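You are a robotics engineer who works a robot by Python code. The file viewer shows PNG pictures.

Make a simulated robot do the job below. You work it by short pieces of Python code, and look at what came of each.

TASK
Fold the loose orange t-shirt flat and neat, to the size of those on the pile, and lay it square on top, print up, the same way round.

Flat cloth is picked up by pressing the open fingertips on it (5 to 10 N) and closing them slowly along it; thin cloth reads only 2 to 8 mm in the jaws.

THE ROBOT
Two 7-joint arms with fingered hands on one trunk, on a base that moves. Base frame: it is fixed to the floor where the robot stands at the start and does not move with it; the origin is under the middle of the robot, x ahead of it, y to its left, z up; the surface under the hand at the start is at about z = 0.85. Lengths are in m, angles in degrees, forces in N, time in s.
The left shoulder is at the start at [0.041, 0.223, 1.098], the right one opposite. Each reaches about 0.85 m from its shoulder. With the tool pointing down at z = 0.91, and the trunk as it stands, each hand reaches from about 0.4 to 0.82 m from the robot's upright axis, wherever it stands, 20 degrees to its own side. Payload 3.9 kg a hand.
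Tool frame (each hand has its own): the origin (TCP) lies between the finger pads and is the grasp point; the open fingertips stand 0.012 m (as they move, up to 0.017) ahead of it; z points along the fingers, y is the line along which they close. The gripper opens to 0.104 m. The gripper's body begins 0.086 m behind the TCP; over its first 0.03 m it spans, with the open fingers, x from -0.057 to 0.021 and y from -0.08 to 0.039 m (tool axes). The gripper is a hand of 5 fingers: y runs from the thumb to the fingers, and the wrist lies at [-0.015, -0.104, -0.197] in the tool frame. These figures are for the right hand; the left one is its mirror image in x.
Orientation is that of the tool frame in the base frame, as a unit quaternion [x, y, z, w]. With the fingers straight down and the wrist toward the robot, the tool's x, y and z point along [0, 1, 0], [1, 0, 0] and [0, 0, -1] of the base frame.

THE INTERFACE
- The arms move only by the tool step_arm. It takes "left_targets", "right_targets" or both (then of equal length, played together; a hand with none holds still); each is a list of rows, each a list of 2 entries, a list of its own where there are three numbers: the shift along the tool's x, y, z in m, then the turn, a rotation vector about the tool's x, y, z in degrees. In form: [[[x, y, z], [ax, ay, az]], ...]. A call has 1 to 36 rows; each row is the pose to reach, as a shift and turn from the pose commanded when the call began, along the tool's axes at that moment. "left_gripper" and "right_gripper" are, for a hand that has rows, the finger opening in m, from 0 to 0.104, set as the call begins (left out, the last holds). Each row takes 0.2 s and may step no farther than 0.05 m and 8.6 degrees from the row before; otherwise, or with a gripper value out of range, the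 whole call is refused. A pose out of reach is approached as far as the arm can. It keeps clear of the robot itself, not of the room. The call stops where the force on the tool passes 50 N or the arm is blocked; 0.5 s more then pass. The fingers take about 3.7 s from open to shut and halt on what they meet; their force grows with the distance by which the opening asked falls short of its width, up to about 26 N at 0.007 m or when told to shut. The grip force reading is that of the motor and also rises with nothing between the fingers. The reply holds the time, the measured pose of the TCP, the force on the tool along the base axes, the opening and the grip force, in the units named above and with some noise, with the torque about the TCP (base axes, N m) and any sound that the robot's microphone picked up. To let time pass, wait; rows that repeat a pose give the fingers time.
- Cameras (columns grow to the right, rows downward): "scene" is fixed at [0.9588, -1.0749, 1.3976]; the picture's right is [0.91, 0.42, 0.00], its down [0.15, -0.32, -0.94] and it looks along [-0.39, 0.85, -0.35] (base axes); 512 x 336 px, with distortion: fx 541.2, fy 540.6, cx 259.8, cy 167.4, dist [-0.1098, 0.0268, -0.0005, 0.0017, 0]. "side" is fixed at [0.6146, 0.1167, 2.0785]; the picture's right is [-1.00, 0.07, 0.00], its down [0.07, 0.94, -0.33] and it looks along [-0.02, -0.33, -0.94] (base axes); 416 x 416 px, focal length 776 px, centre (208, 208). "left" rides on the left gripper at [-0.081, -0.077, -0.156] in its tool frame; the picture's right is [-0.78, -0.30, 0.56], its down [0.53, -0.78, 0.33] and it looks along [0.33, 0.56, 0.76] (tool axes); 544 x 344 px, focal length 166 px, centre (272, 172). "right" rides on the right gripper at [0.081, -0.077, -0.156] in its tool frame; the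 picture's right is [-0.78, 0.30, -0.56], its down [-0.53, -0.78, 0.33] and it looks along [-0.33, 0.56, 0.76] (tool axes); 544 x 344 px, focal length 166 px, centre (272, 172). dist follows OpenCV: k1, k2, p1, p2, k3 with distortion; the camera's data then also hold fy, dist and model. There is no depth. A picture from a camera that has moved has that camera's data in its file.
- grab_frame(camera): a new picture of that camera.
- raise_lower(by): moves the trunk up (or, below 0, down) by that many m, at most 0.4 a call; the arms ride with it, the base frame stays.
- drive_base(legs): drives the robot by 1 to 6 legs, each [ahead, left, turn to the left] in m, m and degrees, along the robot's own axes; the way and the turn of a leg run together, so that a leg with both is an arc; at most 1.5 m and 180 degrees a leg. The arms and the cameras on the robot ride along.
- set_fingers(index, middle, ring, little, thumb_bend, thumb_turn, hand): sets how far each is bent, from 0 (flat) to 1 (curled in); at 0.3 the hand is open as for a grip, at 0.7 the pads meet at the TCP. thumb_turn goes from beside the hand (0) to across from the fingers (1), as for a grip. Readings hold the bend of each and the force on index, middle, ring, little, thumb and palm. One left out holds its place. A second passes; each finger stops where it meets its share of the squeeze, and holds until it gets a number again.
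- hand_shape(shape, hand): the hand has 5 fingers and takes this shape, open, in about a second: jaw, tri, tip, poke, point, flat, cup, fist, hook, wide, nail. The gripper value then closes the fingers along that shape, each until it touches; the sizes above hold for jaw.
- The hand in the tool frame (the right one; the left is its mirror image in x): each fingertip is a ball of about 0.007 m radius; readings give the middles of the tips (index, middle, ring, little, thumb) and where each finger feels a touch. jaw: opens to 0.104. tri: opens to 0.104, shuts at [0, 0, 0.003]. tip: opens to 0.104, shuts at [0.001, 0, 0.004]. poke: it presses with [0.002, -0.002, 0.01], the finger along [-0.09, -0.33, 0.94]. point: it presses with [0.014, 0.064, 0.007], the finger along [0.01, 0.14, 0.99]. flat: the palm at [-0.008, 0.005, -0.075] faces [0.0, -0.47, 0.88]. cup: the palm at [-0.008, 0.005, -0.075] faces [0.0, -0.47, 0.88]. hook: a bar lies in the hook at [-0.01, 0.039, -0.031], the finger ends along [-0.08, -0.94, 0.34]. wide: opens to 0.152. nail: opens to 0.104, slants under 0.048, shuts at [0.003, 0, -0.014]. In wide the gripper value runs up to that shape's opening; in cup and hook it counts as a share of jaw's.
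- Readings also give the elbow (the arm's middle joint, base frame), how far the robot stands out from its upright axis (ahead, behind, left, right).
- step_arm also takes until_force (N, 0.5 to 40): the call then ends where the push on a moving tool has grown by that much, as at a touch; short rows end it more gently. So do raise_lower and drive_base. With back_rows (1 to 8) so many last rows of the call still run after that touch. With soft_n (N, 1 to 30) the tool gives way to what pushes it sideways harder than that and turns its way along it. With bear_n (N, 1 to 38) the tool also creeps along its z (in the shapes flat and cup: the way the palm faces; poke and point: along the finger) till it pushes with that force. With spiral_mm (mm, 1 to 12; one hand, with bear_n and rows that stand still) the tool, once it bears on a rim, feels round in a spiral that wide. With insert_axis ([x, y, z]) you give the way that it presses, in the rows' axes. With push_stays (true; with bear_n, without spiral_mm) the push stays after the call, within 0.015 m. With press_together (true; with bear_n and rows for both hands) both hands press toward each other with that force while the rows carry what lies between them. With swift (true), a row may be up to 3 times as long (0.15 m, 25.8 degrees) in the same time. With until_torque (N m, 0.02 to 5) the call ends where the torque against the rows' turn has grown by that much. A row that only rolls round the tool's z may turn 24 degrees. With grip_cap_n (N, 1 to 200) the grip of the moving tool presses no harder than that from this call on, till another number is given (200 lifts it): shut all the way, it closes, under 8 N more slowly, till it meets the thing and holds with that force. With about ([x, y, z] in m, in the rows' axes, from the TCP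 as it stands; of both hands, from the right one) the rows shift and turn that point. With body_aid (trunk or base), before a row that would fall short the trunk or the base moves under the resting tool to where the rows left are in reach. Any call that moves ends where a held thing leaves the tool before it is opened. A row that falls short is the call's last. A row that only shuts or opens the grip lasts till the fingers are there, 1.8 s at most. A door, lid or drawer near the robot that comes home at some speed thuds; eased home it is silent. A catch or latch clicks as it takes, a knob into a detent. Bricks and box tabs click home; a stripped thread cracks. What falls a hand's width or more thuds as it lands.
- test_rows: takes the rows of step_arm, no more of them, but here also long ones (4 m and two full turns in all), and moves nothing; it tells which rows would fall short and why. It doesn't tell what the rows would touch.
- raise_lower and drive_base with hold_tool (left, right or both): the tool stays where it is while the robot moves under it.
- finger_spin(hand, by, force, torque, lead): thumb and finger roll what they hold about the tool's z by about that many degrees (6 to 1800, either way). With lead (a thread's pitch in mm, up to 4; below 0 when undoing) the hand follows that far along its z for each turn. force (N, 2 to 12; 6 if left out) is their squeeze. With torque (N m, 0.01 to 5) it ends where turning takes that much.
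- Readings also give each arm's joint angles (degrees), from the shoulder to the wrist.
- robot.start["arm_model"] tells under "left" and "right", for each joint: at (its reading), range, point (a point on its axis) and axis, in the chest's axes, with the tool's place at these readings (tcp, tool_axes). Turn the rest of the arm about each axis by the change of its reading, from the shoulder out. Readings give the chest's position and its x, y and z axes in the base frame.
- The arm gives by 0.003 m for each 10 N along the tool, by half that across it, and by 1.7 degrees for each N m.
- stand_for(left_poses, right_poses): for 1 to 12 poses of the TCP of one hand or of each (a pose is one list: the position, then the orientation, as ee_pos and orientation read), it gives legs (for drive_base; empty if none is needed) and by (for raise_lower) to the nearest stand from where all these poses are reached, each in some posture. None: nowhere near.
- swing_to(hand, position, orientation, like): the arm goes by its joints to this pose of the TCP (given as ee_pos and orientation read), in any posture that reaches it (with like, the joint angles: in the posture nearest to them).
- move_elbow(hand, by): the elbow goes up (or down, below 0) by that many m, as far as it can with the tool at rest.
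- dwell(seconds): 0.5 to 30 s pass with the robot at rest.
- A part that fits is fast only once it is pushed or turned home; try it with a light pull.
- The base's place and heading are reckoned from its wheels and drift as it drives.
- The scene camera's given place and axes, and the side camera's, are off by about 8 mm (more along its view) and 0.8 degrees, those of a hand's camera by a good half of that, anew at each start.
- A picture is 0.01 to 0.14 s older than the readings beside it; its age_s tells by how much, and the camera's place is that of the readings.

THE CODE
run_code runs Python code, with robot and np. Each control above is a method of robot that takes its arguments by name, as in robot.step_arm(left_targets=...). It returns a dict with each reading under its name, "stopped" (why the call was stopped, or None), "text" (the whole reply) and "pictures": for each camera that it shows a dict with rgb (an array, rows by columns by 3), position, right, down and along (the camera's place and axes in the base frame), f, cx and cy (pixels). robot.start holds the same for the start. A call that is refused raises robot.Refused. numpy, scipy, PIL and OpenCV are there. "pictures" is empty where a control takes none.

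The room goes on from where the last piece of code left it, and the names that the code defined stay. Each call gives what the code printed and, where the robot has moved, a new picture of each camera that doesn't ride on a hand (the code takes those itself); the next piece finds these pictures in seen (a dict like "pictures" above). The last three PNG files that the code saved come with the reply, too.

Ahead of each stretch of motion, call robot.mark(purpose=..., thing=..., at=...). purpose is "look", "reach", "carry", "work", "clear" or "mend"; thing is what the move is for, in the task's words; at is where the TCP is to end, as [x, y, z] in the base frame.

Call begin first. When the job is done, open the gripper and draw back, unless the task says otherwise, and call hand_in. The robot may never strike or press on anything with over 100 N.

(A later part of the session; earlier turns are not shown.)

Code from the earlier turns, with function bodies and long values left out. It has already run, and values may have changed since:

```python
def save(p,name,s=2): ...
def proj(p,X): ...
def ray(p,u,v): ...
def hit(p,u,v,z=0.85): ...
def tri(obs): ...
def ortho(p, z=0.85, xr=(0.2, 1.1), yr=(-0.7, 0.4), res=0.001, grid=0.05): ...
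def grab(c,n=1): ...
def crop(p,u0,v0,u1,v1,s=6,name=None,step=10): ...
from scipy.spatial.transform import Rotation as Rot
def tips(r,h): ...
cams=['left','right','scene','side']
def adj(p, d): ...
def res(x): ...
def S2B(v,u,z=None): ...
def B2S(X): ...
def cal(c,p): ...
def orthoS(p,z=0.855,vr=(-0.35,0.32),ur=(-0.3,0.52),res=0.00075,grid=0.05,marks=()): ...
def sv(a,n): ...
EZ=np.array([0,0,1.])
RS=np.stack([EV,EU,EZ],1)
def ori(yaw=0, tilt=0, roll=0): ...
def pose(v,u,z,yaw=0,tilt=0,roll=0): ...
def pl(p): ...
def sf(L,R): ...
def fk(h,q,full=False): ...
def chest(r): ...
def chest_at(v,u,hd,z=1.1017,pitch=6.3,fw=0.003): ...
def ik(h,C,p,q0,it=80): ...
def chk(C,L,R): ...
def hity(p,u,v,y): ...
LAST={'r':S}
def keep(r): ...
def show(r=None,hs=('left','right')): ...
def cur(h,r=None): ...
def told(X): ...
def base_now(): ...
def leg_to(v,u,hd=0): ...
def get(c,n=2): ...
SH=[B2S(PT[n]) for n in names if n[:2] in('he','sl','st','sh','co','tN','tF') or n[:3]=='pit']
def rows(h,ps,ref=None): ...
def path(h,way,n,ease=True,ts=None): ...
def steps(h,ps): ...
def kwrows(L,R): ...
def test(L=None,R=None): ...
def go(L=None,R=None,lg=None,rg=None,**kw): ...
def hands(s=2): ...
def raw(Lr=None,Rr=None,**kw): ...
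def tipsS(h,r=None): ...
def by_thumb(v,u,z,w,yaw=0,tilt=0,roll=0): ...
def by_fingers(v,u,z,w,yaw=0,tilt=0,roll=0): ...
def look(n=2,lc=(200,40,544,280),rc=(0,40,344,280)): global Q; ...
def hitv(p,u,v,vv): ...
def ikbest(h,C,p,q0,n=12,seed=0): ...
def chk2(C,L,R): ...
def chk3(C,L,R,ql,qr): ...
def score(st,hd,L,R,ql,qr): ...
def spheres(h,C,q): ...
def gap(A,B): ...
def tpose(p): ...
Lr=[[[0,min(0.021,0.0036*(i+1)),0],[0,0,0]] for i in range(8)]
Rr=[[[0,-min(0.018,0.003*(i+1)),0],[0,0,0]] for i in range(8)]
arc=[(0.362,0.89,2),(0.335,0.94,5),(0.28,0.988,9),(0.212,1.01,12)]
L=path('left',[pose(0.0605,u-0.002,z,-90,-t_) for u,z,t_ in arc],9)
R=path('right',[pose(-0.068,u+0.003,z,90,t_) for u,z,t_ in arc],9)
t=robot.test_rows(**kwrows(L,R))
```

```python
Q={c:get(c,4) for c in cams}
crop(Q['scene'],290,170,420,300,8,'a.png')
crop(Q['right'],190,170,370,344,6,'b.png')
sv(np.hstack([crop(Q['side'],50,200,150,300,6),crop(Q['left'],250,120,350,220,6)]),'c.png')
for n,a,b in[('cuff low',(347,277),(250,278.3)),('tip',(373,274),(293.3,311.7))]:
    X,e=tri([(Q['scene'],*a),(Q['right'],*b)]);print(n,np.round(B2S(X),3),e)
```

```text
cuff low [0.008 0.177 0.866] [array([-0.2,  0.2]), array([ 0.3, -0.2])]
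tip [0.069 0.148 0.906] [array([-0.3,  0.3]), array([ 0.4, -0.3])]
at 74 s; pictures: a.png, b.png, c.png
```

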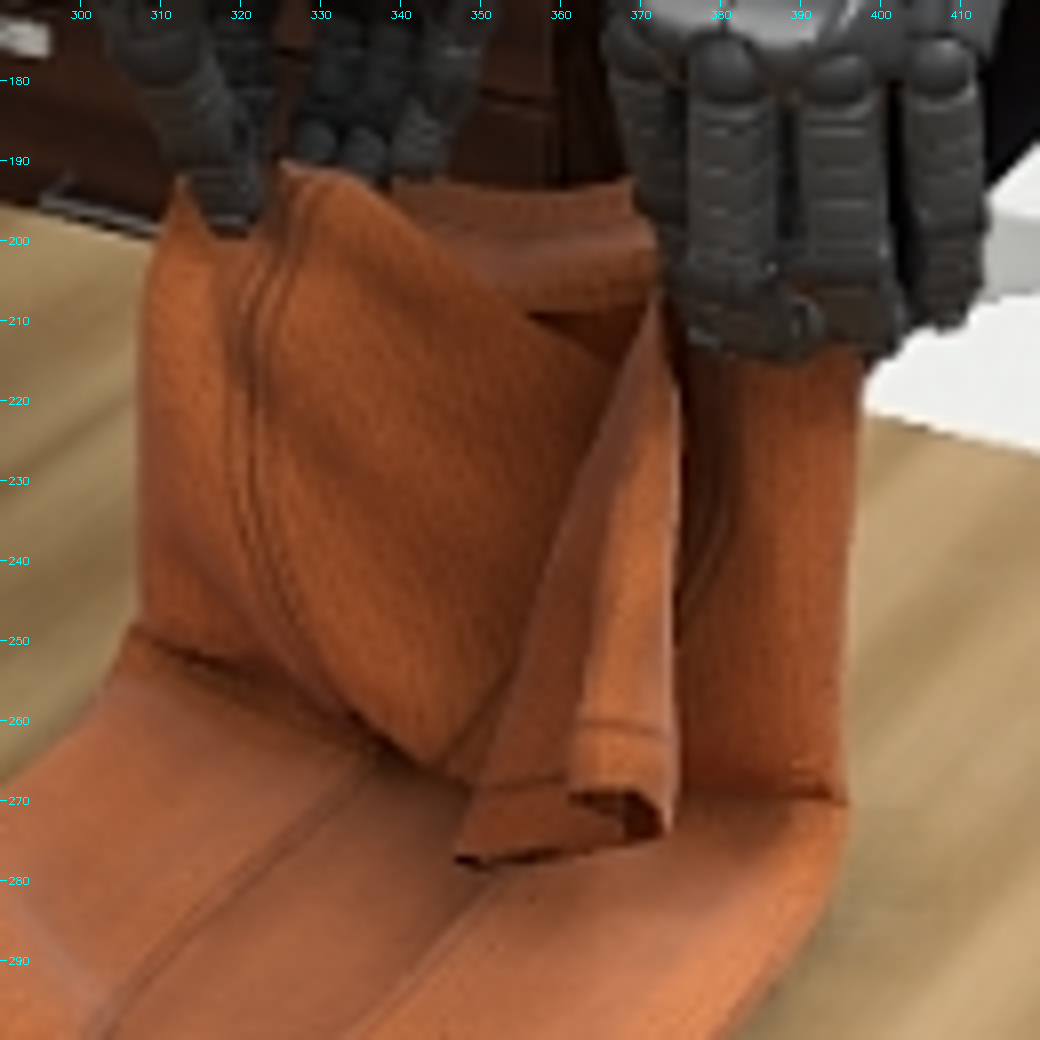

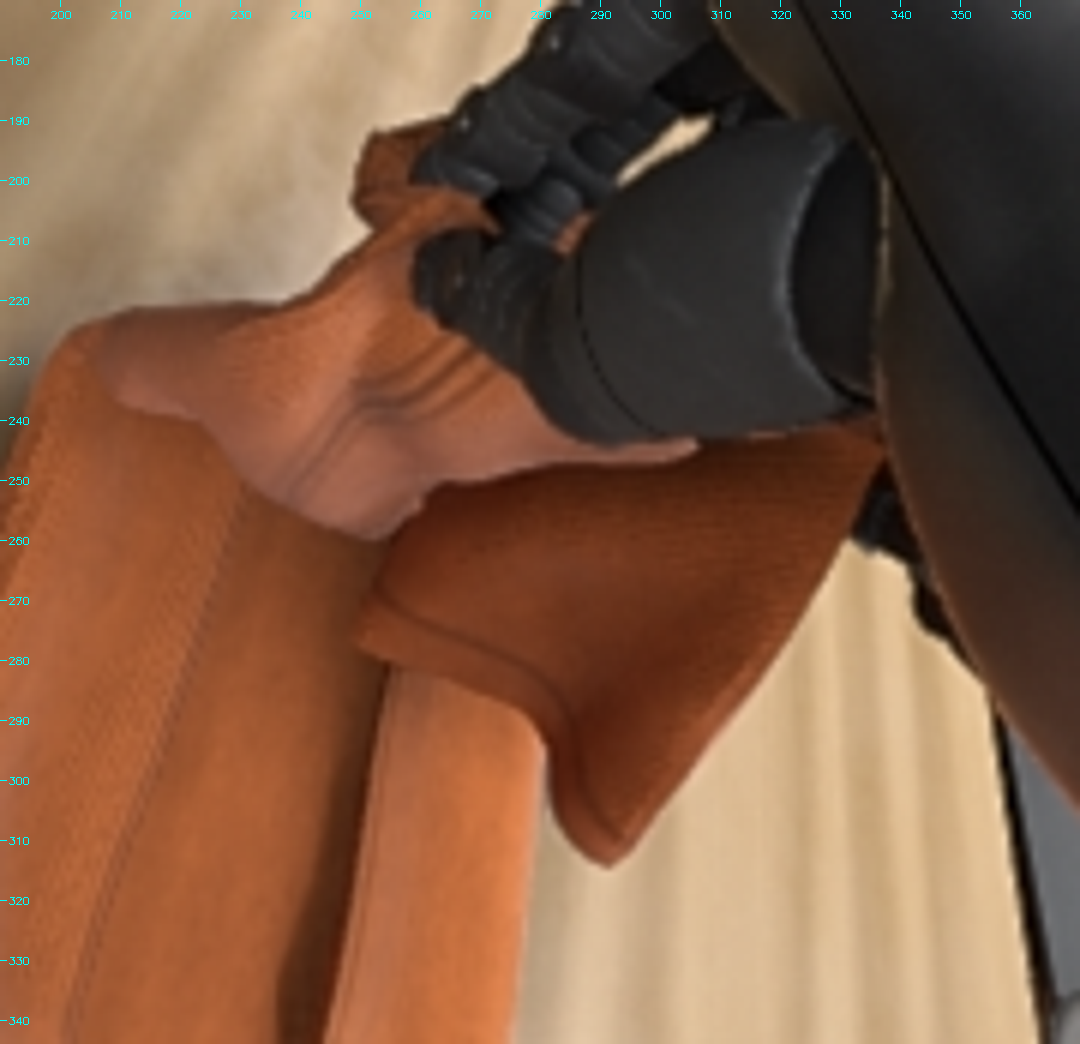

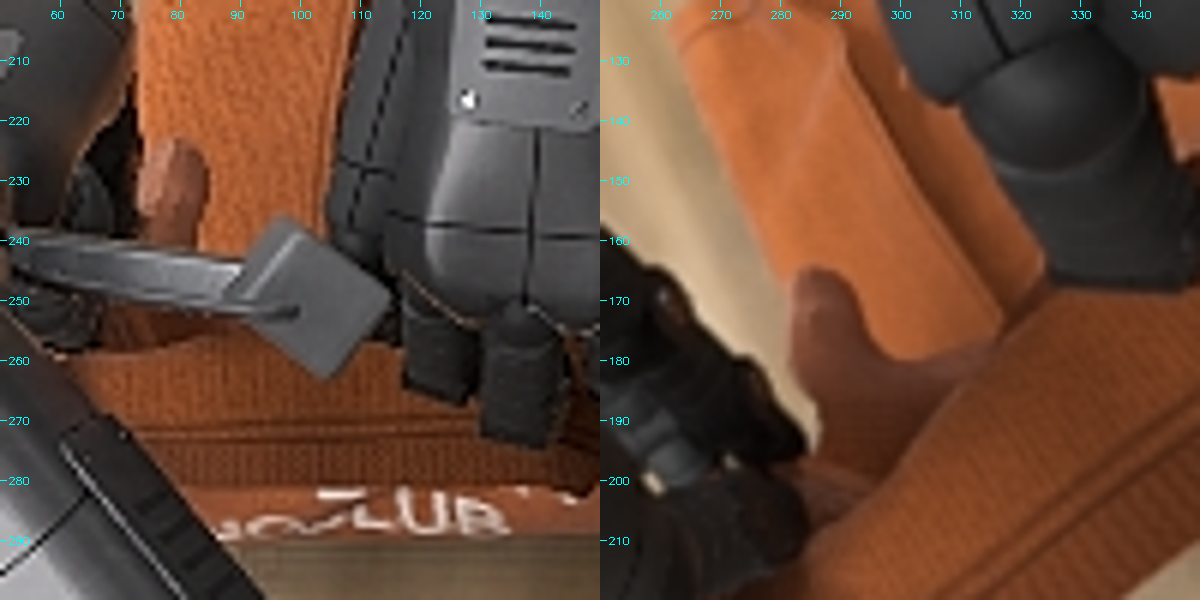

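```python
show()
A0=np.array([-0.09,0.211,0.857])
def skew(h,al,ph=0,k=0.55,rad=1.0,tilt=12):
    # upright half skewed by al about the near corner of the fold, leaning ph toward the hem
    a=0.1505 if h=='left' else 0.022; b=0.150; du=-0.002 if h=='left' else 0.003
    A=np.radians(al);F=np.radians(ph)
    e=np.array([np.cos(A),-np.sin(A),0]);n=np.array([np.sin(A),np.cos(A),0])
    s=a*np.cos(A)-b*np.sin(A);d=(a*np.sin(A)+b*np.cos(A))*rad
    p=A0+s*e+d*(np.cos(F)*EZ-np.sin(F)*n)+du*n
    Rr_=RS@Rot.from_euler('ZY',[-al*k,-al*k],degrees=True).as_matrix()@RS.T
    return (S2B(*p),Rr_@(ori(-90,-tilt) if h=='left' else ori(90,tilt)))
L=path('left',[skew('left',13),skew('left',26)],6);R=path('right',[skew('right',13),skew('right',26)],6)
print(np.round(B2S(L[-1][0]),3),np.round(B2S(R[-1][0]),3))
t=robot.test_rows(**kwrows(L,R));print(t['text'],steps('left',L),steps('right',R))
C=chest(LAST['r'])
ql=ik('left',C,L[-1],LAST['r']['left_joint angles']);qr=ik('right',C,R[-1],LAST['r']['right_joint angles'])
print(np.round(ql[0]),np.round(qr[0]),'gap',gap(spheres('left',C,ql[0])[0],spheres('right',C,qr[0])[0]),'now',gap(spheres('left',C,LAST['r']['left_joint angles'])[0],spheres('right',C,LAST['r']['right_joint angles'])[0]))
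```

```text
t 64.7 stopped None
left vuz [0.0606 0.2088 1.0063] y [ 0.   -0.98 -0.21] z [ 0.    0.21 -0.98] F [-0.1, -0.1, -0.2] open 0.0 grip 26.0 ff [0.0, 0.0, 0.0, 0.0, 0.1, 0.1] q [104.2, 20.3, -80.1, 62.9, 108.8, -87.0, -44.7]
right vuz [-0.0674  0.2136  1.0072] y [0.   0.98 0.2 ] z [ 0.01  0.2  -0.98] F [0.7, -0.2, -0.6] open 0.0 grip 25.8 ff [0.1, 0.0, 0.0, 0.0, 0.0, 0.0] q [95.2, 24.3, -73.9, 97.9, 105.1, -58.9, -18.5]
[-0.028  0.179  1.058] [-0.13   0.234  1.001]
every row is in reach
left fingertips at the last pose, as now bent (base frame): [[0.686, -0.221, 1.05], [0.701, -0.225, 1.056], [0.716, -0.23, 1.064], [0.725, -0.239, 1.079], [0.694, -0.212, 1.056]]
right fingertips at the last pose, as now bent (base frame): [[0.598, -0.141, 0.996], [0.614, -0.149, 1.001], [0.625, -0.16, 1.008], [0.635, -0.166, 1.023], [0.599, -0.157, 0.997]] (np.float64(0.022), np.float64(4.3)) (np.float64(0.013), np.float64(4.1))
[110.  29. -77.  93. 107. -80. -39.] [102.  24. -81. 123.  67. -57.  26.] gap 0.0367054221201954 now 0.033407274957505215
at 76 s; pictures: scene, side
```

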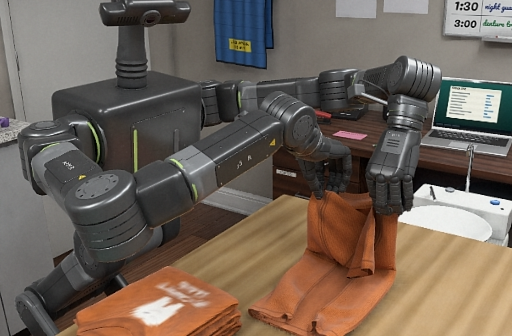

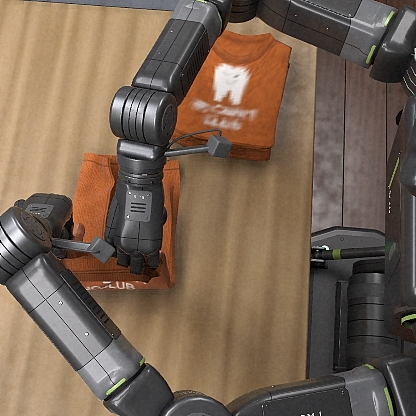

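```python
robot.mark(purpose='mend',thing='swing the far sleeve of the orange t-shirt back in',at=told(L[-1][0]))
r=go(L,R)
Q={c:get(c,1) for c in cams}
crop(Q['scene'],220,130,440,336,5,'a.png')
crop(Q['right'],130,130,400,344,4,'b.png')
sv(orthoS(Q['side'],marks=SH),'c.png')
```

```text
t 78.3 stopped None
left vuz [-0.0288  0.1798  1.0575] y [-0.2  -0.96 -0.2 ] z [ 0.28  0.14 -0.95] F [0.2, -0.1, -0.2] open 0.0 grip 26.5 ff [0.1, 0.0, 0.0, 0.1, 0.1, 0.0] q [108.9, 29.1, -76.5, 93.4, 107.2, -80.7, -39.2]
right vuz [-0.1305  0.2341  1.0011] y [0.19 0.96 0.2 ] z [ 0.28  0.15 -0.95] F [0.4, 0.3, -0.9] open 0.0 grip 26.8 ff [0.1, 0.1, 0.0, 0.0, 0.1, 0.1] q [103.4, 24.0, -82.6, 123.0, 67.8, -55.1, 26.7]
left joints allow a turn about the tool's z of: [130.0, -90.0]
right joints allow a turn about the tool's z of: [130.0, -60.0]
at 80 s; pictures: scene, side, a.png, b.png, c.png
```

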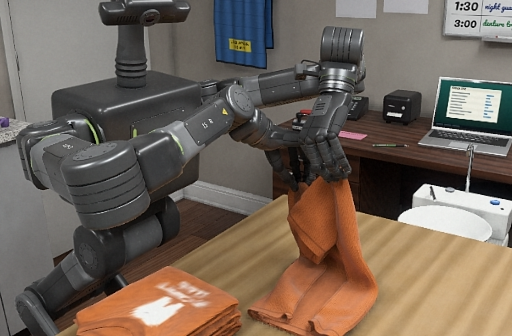

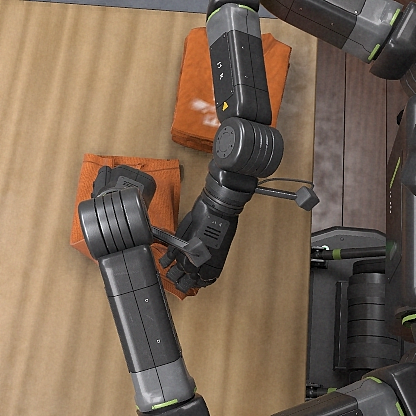

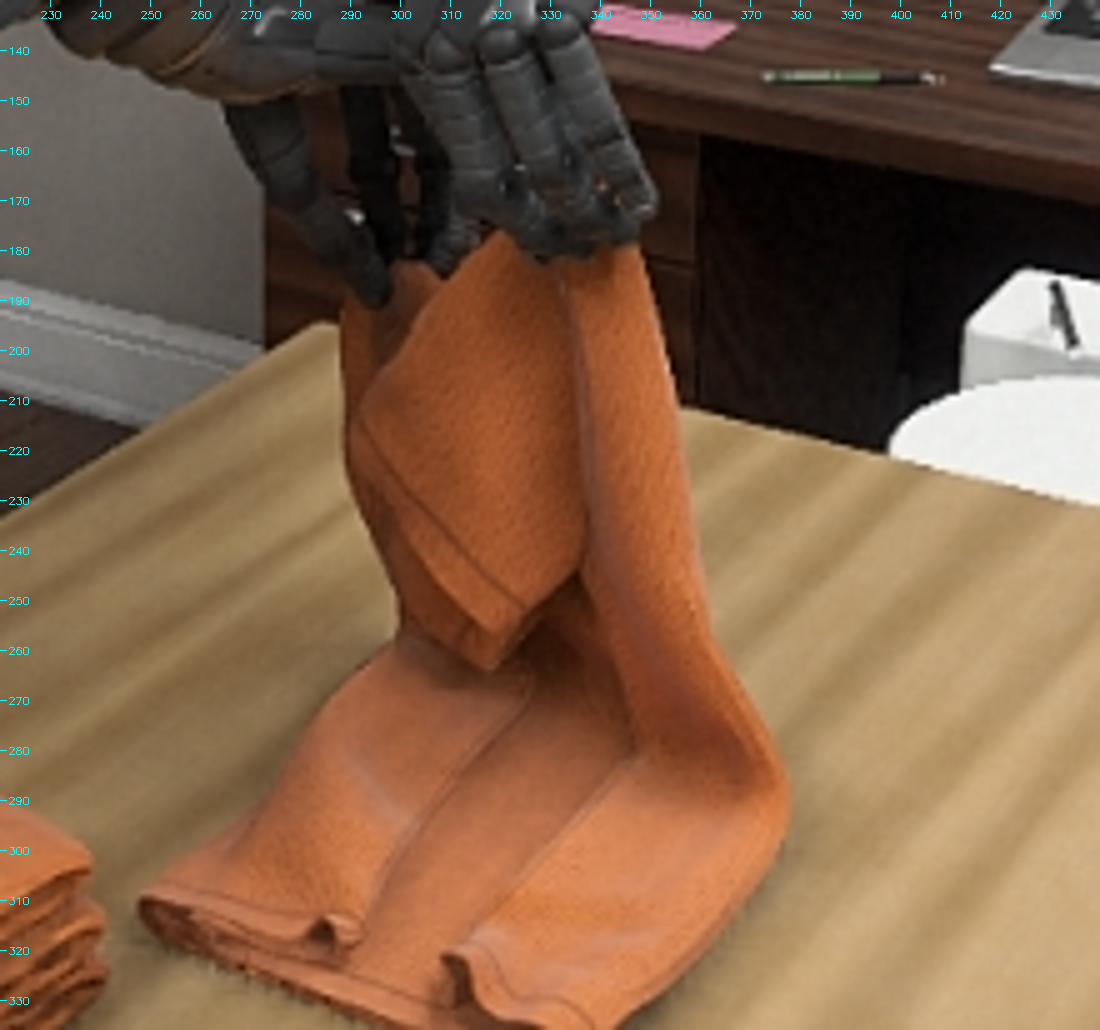

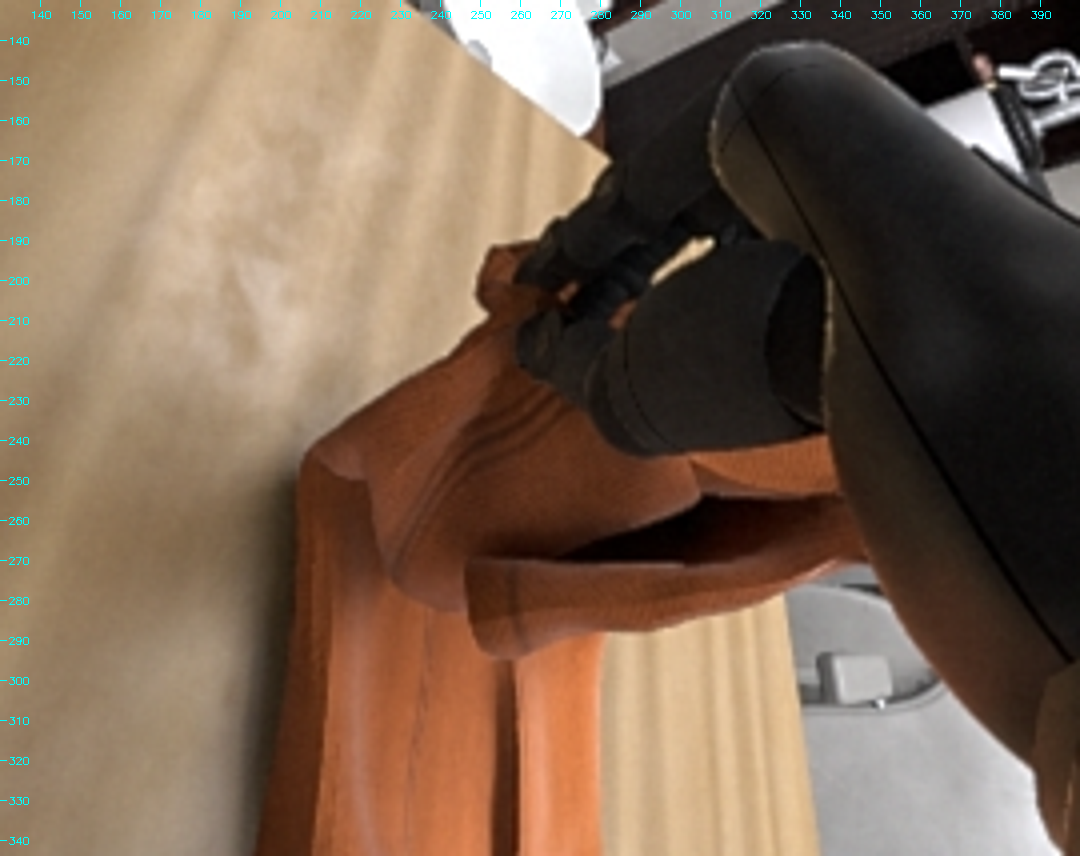

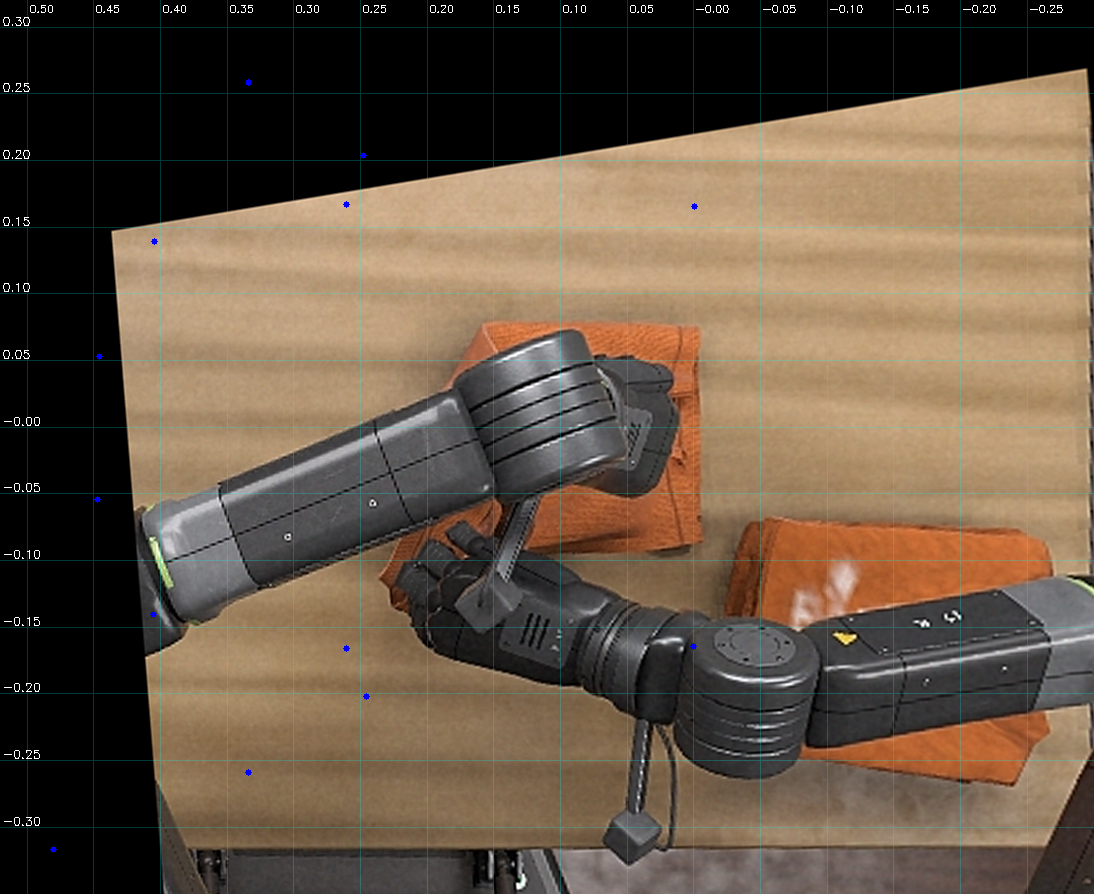

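```python
ts=[0,0.28,0.55,0.82,1]
Lw=[skew('left',20,25,rad=0.97,tilt=14),skew('left',13,48,rad=0.97,tilt=16),skew('left',4,66,rad=0.98,tilt=18),pose(0.055,0.060,0.897,-90,-20)]
Rw=[skew('right',20,25,rad=0.97,tilt=14),skew('right',13,48,rad=0.97,tilt=16),skew('right',4,66,rad=0.98,tilt=18),pose(-0.0735,0.065,0.897,90,20)]
for a,b in zip(Lw,Rw): print(np.round(B2S(a[0]),3),np.round(B2S(b[0]),3),round(np.linalg.norm(a[0]-b[0]),3))
L=path('left',Lw,8,ts=ts);R=path('right',Rw,8,ts=ts)
t=robot.test_rows(**kwrows(L,R));print(t['text'],steps('left',L),steps('right',R))
if 'every row is in reach' in t['text'] and steps('left',L)[0]<0.05:
    robot.mark(purpose='work',thing='fold the orange t-shirt in half, collar to hem',at=told(Lw[-1][0]))
    r=go(L,R)
    Q={c:get(c,1) for c in cams}
    sv(orthoS(Q['side'],z=0.87,vr=(-0.2,0.16),ur=(-0.15,0.3),res=0.0004,grid=0.02),'a.png')
    crop(Q['scene'],220,200,440,336,5,'b.png')
    sv(np.vstack([crop(Q['left'],150,60,494,344,3,step=0),crop(Q['right'],60,40,404,320,3,step=0)]),'c.png')
```

```text
[-0.033  0.104  1.026] [-0.139  0.167  0.988] 0.129
[-0.01   0.057  0.974] [-0.126  0.111  0.955] 0.129
[0.039 0.056 0.921] [-0.088  0.078  0.917] 0.129
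[0.055 0.06  0.897] [-0.073  0.065  0.897] 0.129
every row is in reach
left fingertips at the last pose, as now bent (base frame): [[0.748, -0.353, 0.891], [0.765, -0.354, 0.893], [0.783, -0.356, 0.898], [0.797, -0.364, 0.908], [0.756, -0.343, 0.897]]
right fingertips at the last pose, as now bent (base frame): [[0.623, -0.317, 0.894], [0.641, -0.321, 0.894], [0.656, -0.33, 0.897], [0.67, -0.336, 0.909], [0.628, -0.333, 0.891]] (np.float64(0.045), np.float64(4.0)) (np.float64(0.039), np.float64(4.0))
t 82.3 stopped None
left vuz [0.0563 0.0601 0.8976] y [ 0.   -0.94 -0.34] z [ 0.    0.34 -0.94] F [-0.4, 0.0, -0.2] open 0.0 grip 26.0 ff [0.0, 0.0, 0.0, 0.0, 0.0, 0.0] q [98.1, -5.2, -89.3, 44.7, 101.9, -78.6, -40.8]
right vuz [-0.0739  0.0642  0.8968] y [0.01 0.94 0.34] z [ 0.    0.34 -0.94] F [0.7, -0.8, 0.2] open 0.0 grip 25.5 ff [0.1, 0.0, 0.0, 0.1, 0.1, 0.0] q [79.4, 52.2, -77.8, 107.0, 121.2, -48.8, -52.0]
left joints allow a turn about the tool's z of: [10.0, -100.0]
right joints allow a turn about the tool's z of: [30.0, -90.0]
at 82 s; pictures: scene, side, a.png, b.png, c.png
```

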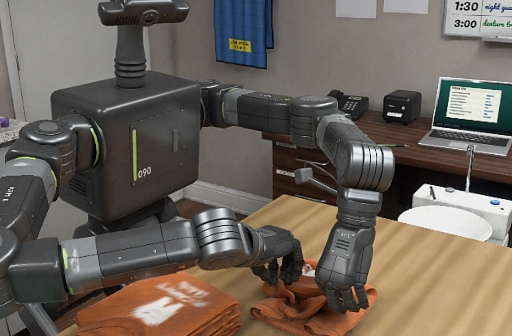

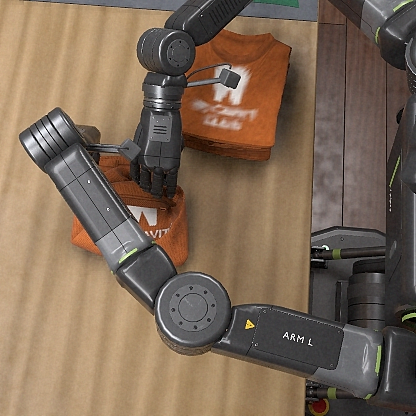

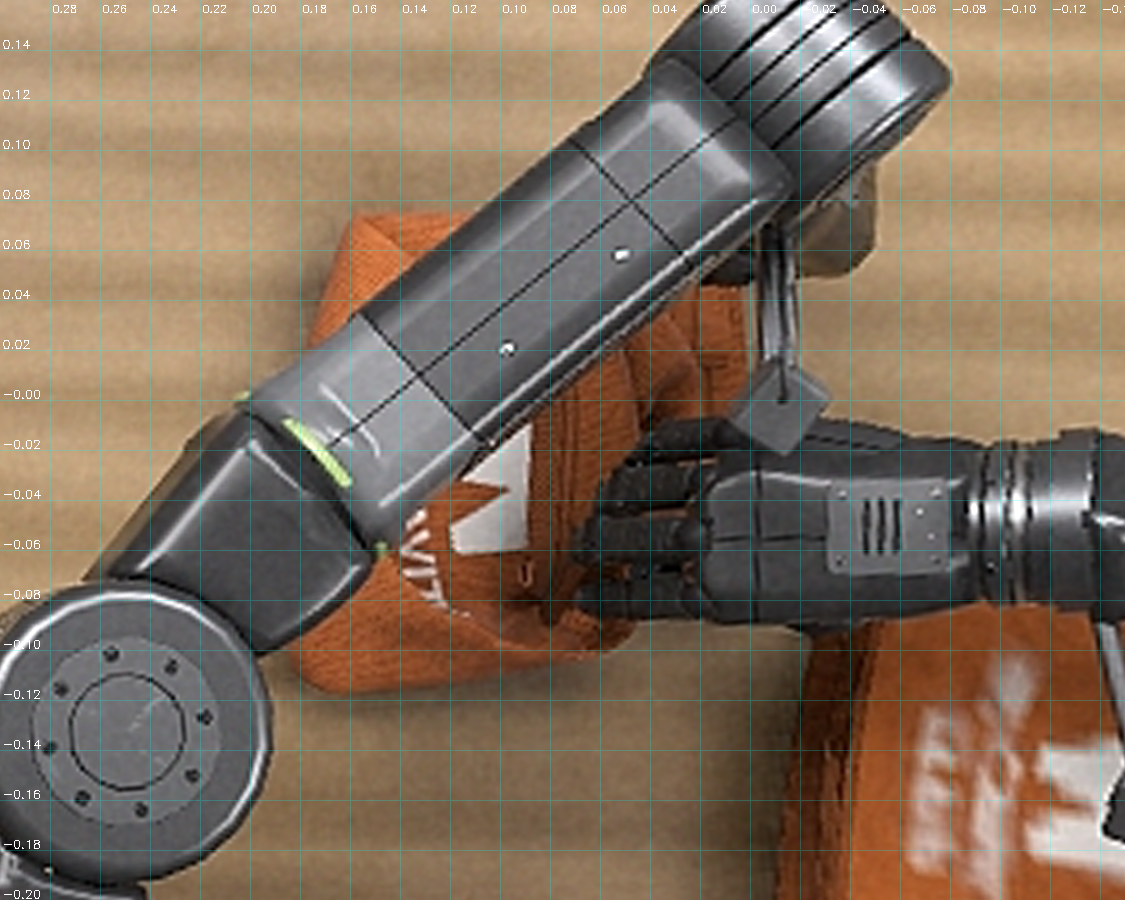

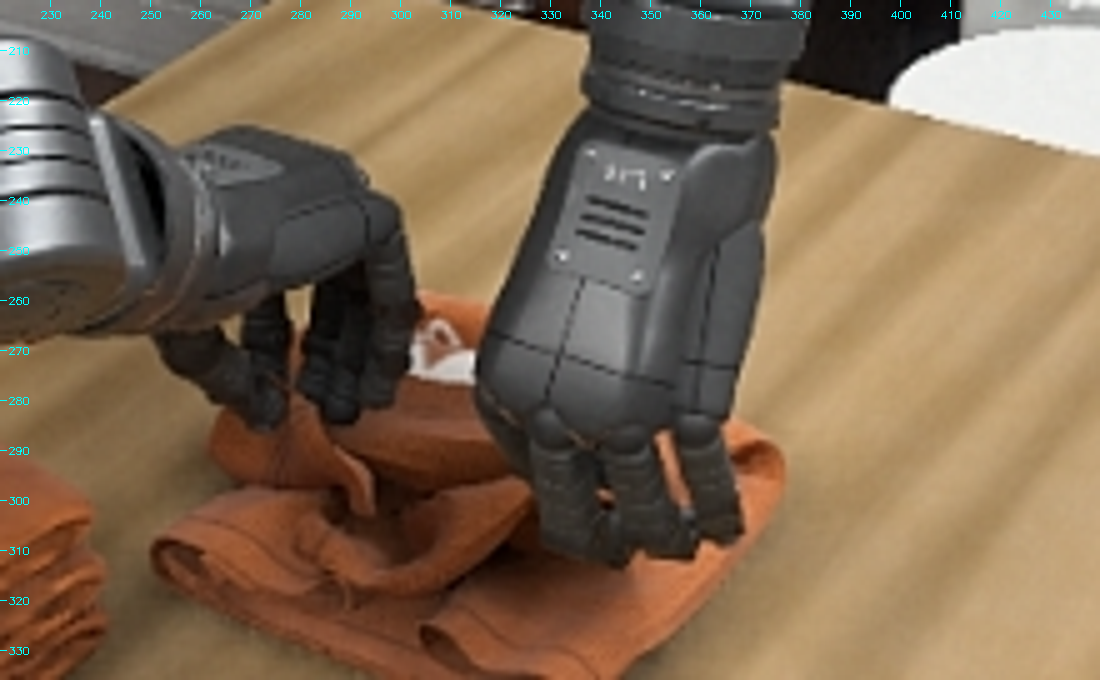

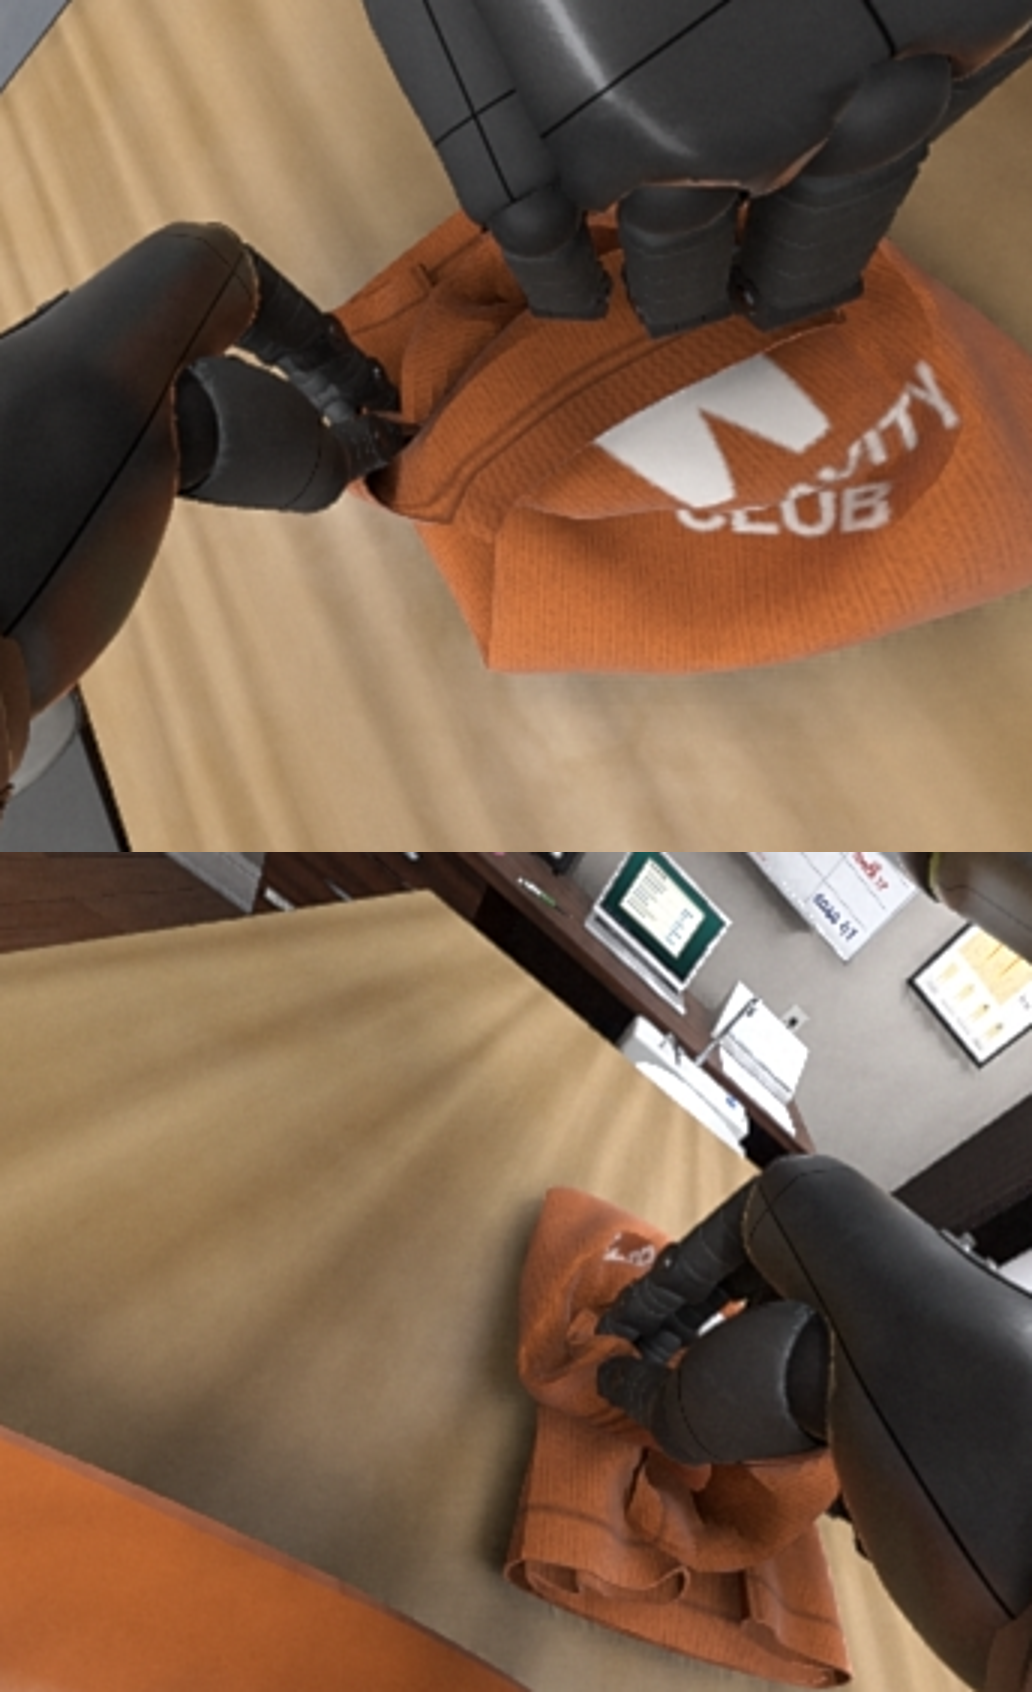

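```python
ts=[0,0.33,0.66,1]
Lw=[skew('left',13,48,rad=0.99,tilt=16),skew('left',23,20,rad=1.0,tilt=13),skew('left',26,-12,rad=1.01,tilt=9)]
Rw=[skew('right',13,48,rad=0.99,tilt=16),skew('right',23,20,rad=1.0,tilt=13),skew('right',26,-12,rad=1.01,tilt=9)]
L=path('left',Lw,11,ts=ts);R=path('right',Rw,11,ts=ts)
t=robot.test_rows(**kwrows(L,R));print(t['text'],steps('left',L),steps('right',R))
if 'every row is in reach' in t['text'] and steps('left',L)[0]<0.05:
    robot.mark(purpose='mend',thing='open the skewed half fold of the orange t-shirt again',at=told(S2B(0.06,0.38,0.885)))
    r=go(L,R)
    Q={c:get(c,1) for c in cams}
    crop(Q['scene'],220,130,440,336,5,'a.png')
    crop(Q['right'],130,130,400,344,4,'b.png')
```

```text
every row is in reach
left fingertips at the last pose, as now bent (base frame): [[0.709, -0.187, 1.048], [0.724, -0.192, 1.053], [0.74, -0.197, 1.062], [0.749, -0.205, 1.077], [0.718, -0.179, 1.053]]
right fingertips at the last pose, as now bent (base frame): [[0.616, -0.116, 0.994], [0.631, -0.124, 0.999], [0.642, -0.135, 1.007], [0.653, -0.14, 1.022], [0.616, -0.133, 0.996]] (np.float64(0.038), np.float64(3.5)) (np.float64(0.031), np.float64(3.4))
t 85.8 stopped None
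left vuz [-0.0106  0.2159  1.0547] y [-0.2  -0.97 -0.15] z [ 0.27  0.09 -0.96] F [0.0, 0.0, -0.3] open 0.0 grip 25.6 ff [0.1, 0.1, 0.1, 0.1, 0.1, 0.0] q [106.8, 34.2, -74.6, 91.6, 109.4, -81.1, -46.0]
right vuz [-0.1172  0.2609  1.0002] y [0.2  0.97 0.15] z [ 0.28  0.09 -0.96] F [0.8, 0.6, -0.5] open 0.0 grip 26.0 ff [0.0, 0.0, 0.1, 0.0, 0.0, 0.0] q [107.7, 17.5, -85.7, 116.0, 70.6, -55.3, 26.8]
left joints allow a turn about the tool's z of: [130.0, -100.0]
right joints allow a turn about the tool's z of: [140.0, -70.0]
at 86 s; pictures: scene, side, a.png, b.png
```

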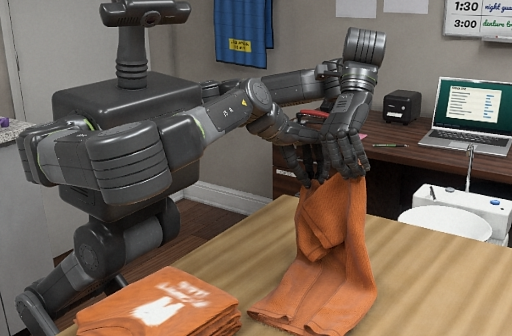

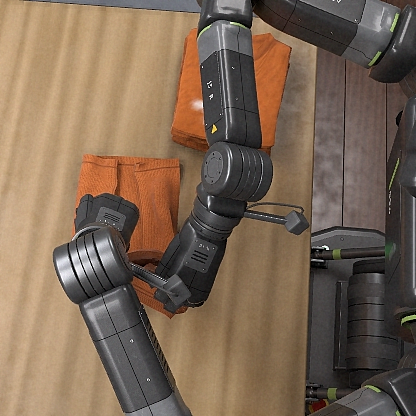

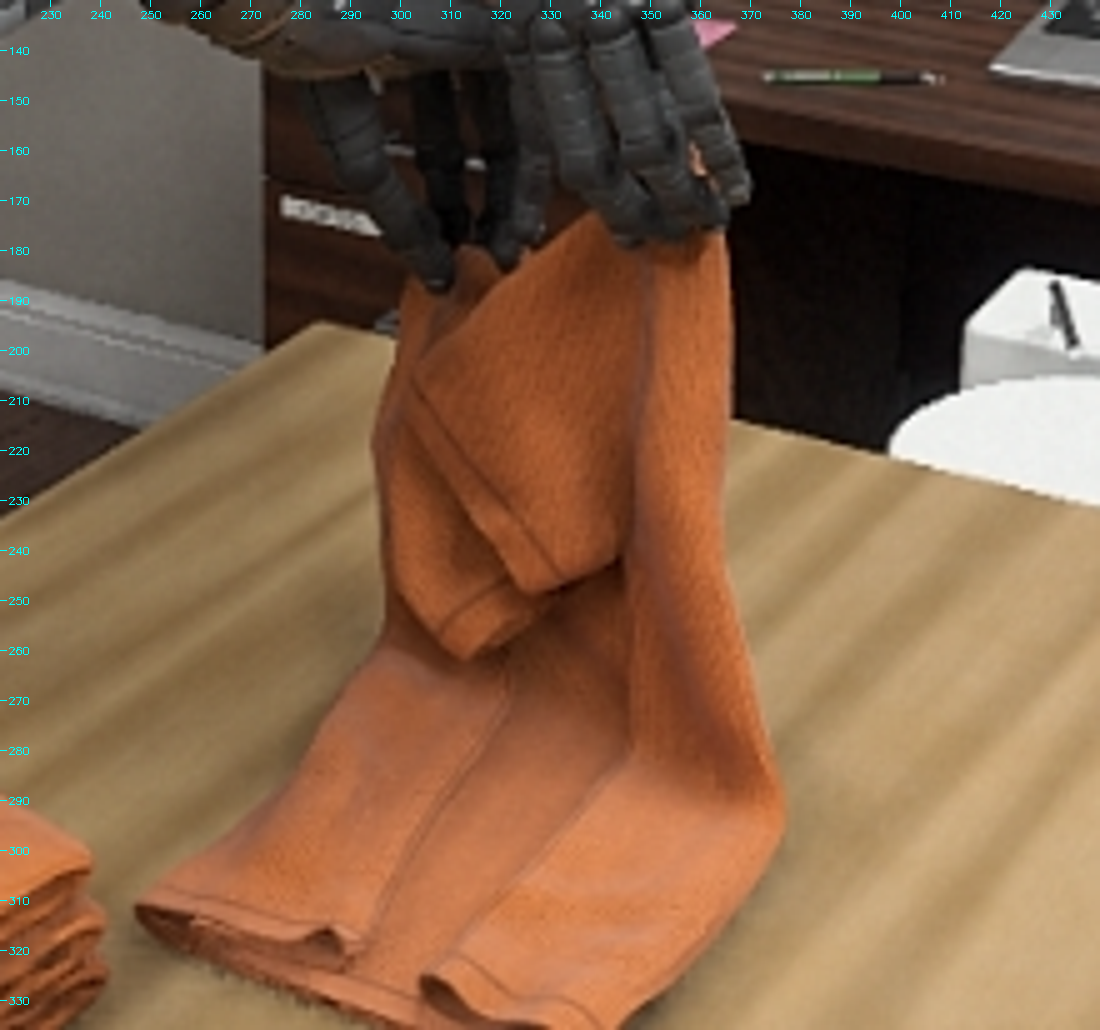

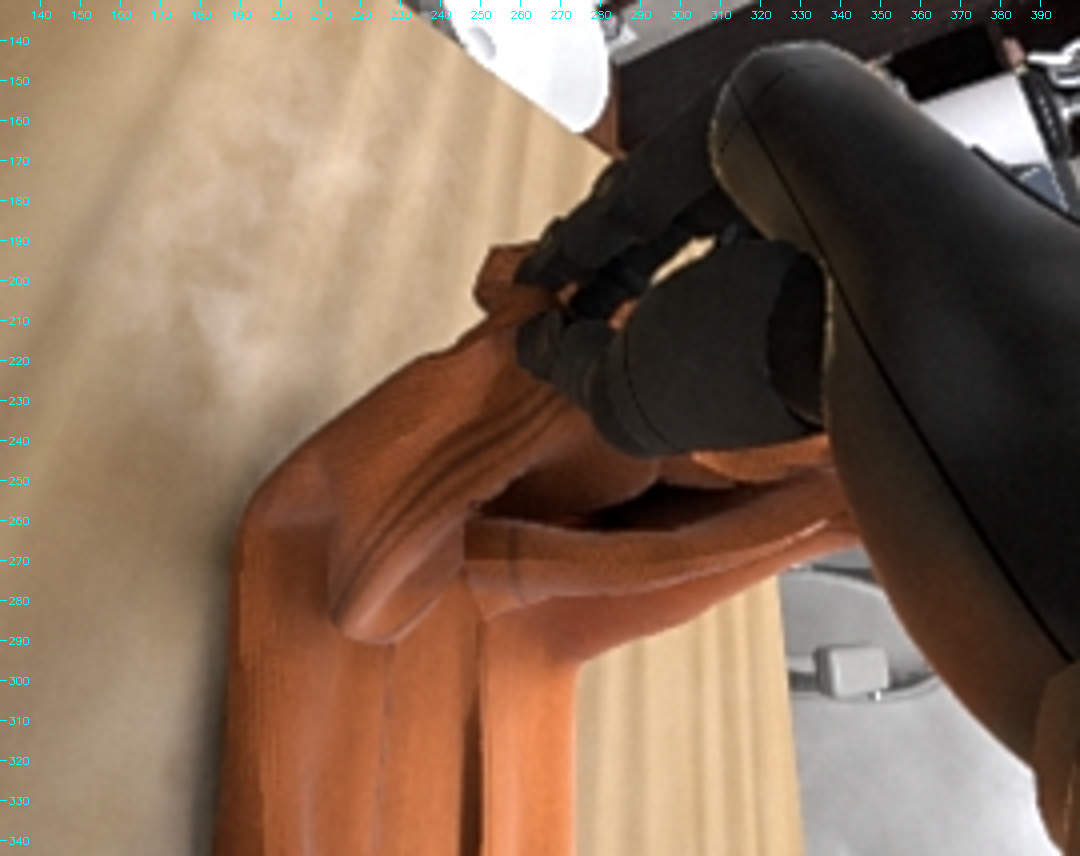

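```python
ts=[0,0.33,0.62,0.82,1]
Lw=[skew('left',13,-35,rad=1.03,tilt=6),skew('left',2,-53,rad=1.05,tilt=3),pose(0.056,0.364,0.915,-90,0),pose(0.056,0.384,0.885,-90,0)]
Rw=[skew('right',13,-35,rad=1.03,tilt=6),skew('right',2,-53,rad=1.05,tilt=3),pose(-0.0725,0.370,0.915,90,0),pose(-0.0725,0.390,0.885,90,0)]
L=path('left',Lw,10,ts=ts);R=path('right',Rw,10,ts=ts)
t=robot.test_rows(**kwrows(L,R));print(t['text'],steps('left',L),steps('right',R))
if 'every row is in reach' in t['text'] and steps('left',L)[0]<0.05:
    r=go(L,R)
    Q={c:get(c,2) for c in cams}
    crop(Q['scene'],220,160,440,336,5,'a.png')
    sv(orthoS(Q['side'],z=0.862,vr=(-0.15,0.13),ur=(-0.05,0.48),res=0.00045,grid=0.02),'b.png')
    sv(np.vstack([crop(Q['left'],150,0,494,260,3,step=0),crop(Q['right'],100,120,444,344,3,step=0)]),'c.png')
```

```text
every row is in reach
left fingertips at the last pose, as now bent (base frame): [[0.802, -0.035, 0.881], [0.819, -0.036, 0.882], [0.837, -0.036, 0.886], [0.851, -0.04, 0.898], [0.81, -0.024, 0.883]]
right fingertips at the last pose, as now bent (base frame): [[0.678, 0.003, 0.879], [0.695, -0.001, 0.879], [0.71, -0.009, 0.884], [0.725, -0.01, 0.896], [0.682, -0.013, 0.881]] (np.float64(0.032), np.float64(3.8)) (np.float64(0.028), np.float64(3.8))
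t 88.8 stopped None
left vuz [0.057  0.3841 0.8852] y [-0. -1. -0.] z [ 0.  0. -1.] F [0.0, -0.3, -0.1] open 0.0 grip 25.9 ff [0.0, 0.0, 0.0, 0.0, 0.1, 0.0] q [87.3, 44.6, -76.0, 67.1, 115.5, -81.0, -70.2]
right vuz [-0.0731  0.3904  0.8836] y [0. 1. 0.] z [-0.  0. -1.] F [-0.2, 0.0, 0.0] open 0.0 grip 25.4 ff [0.1, 0.0, 0.1, 0.0, 0.0, 0.0] q [92.9, -10.1, -88.4, 67.4, 95.4, -54.6, -15.6]
left joints allow a turn about the tool's z of: [60.0, -90.0]
right joints allow a turn about the tool's z of: [80.0, -30.0]
at 89 s; pictures: scene, side, a.png, b.png, c.png
```

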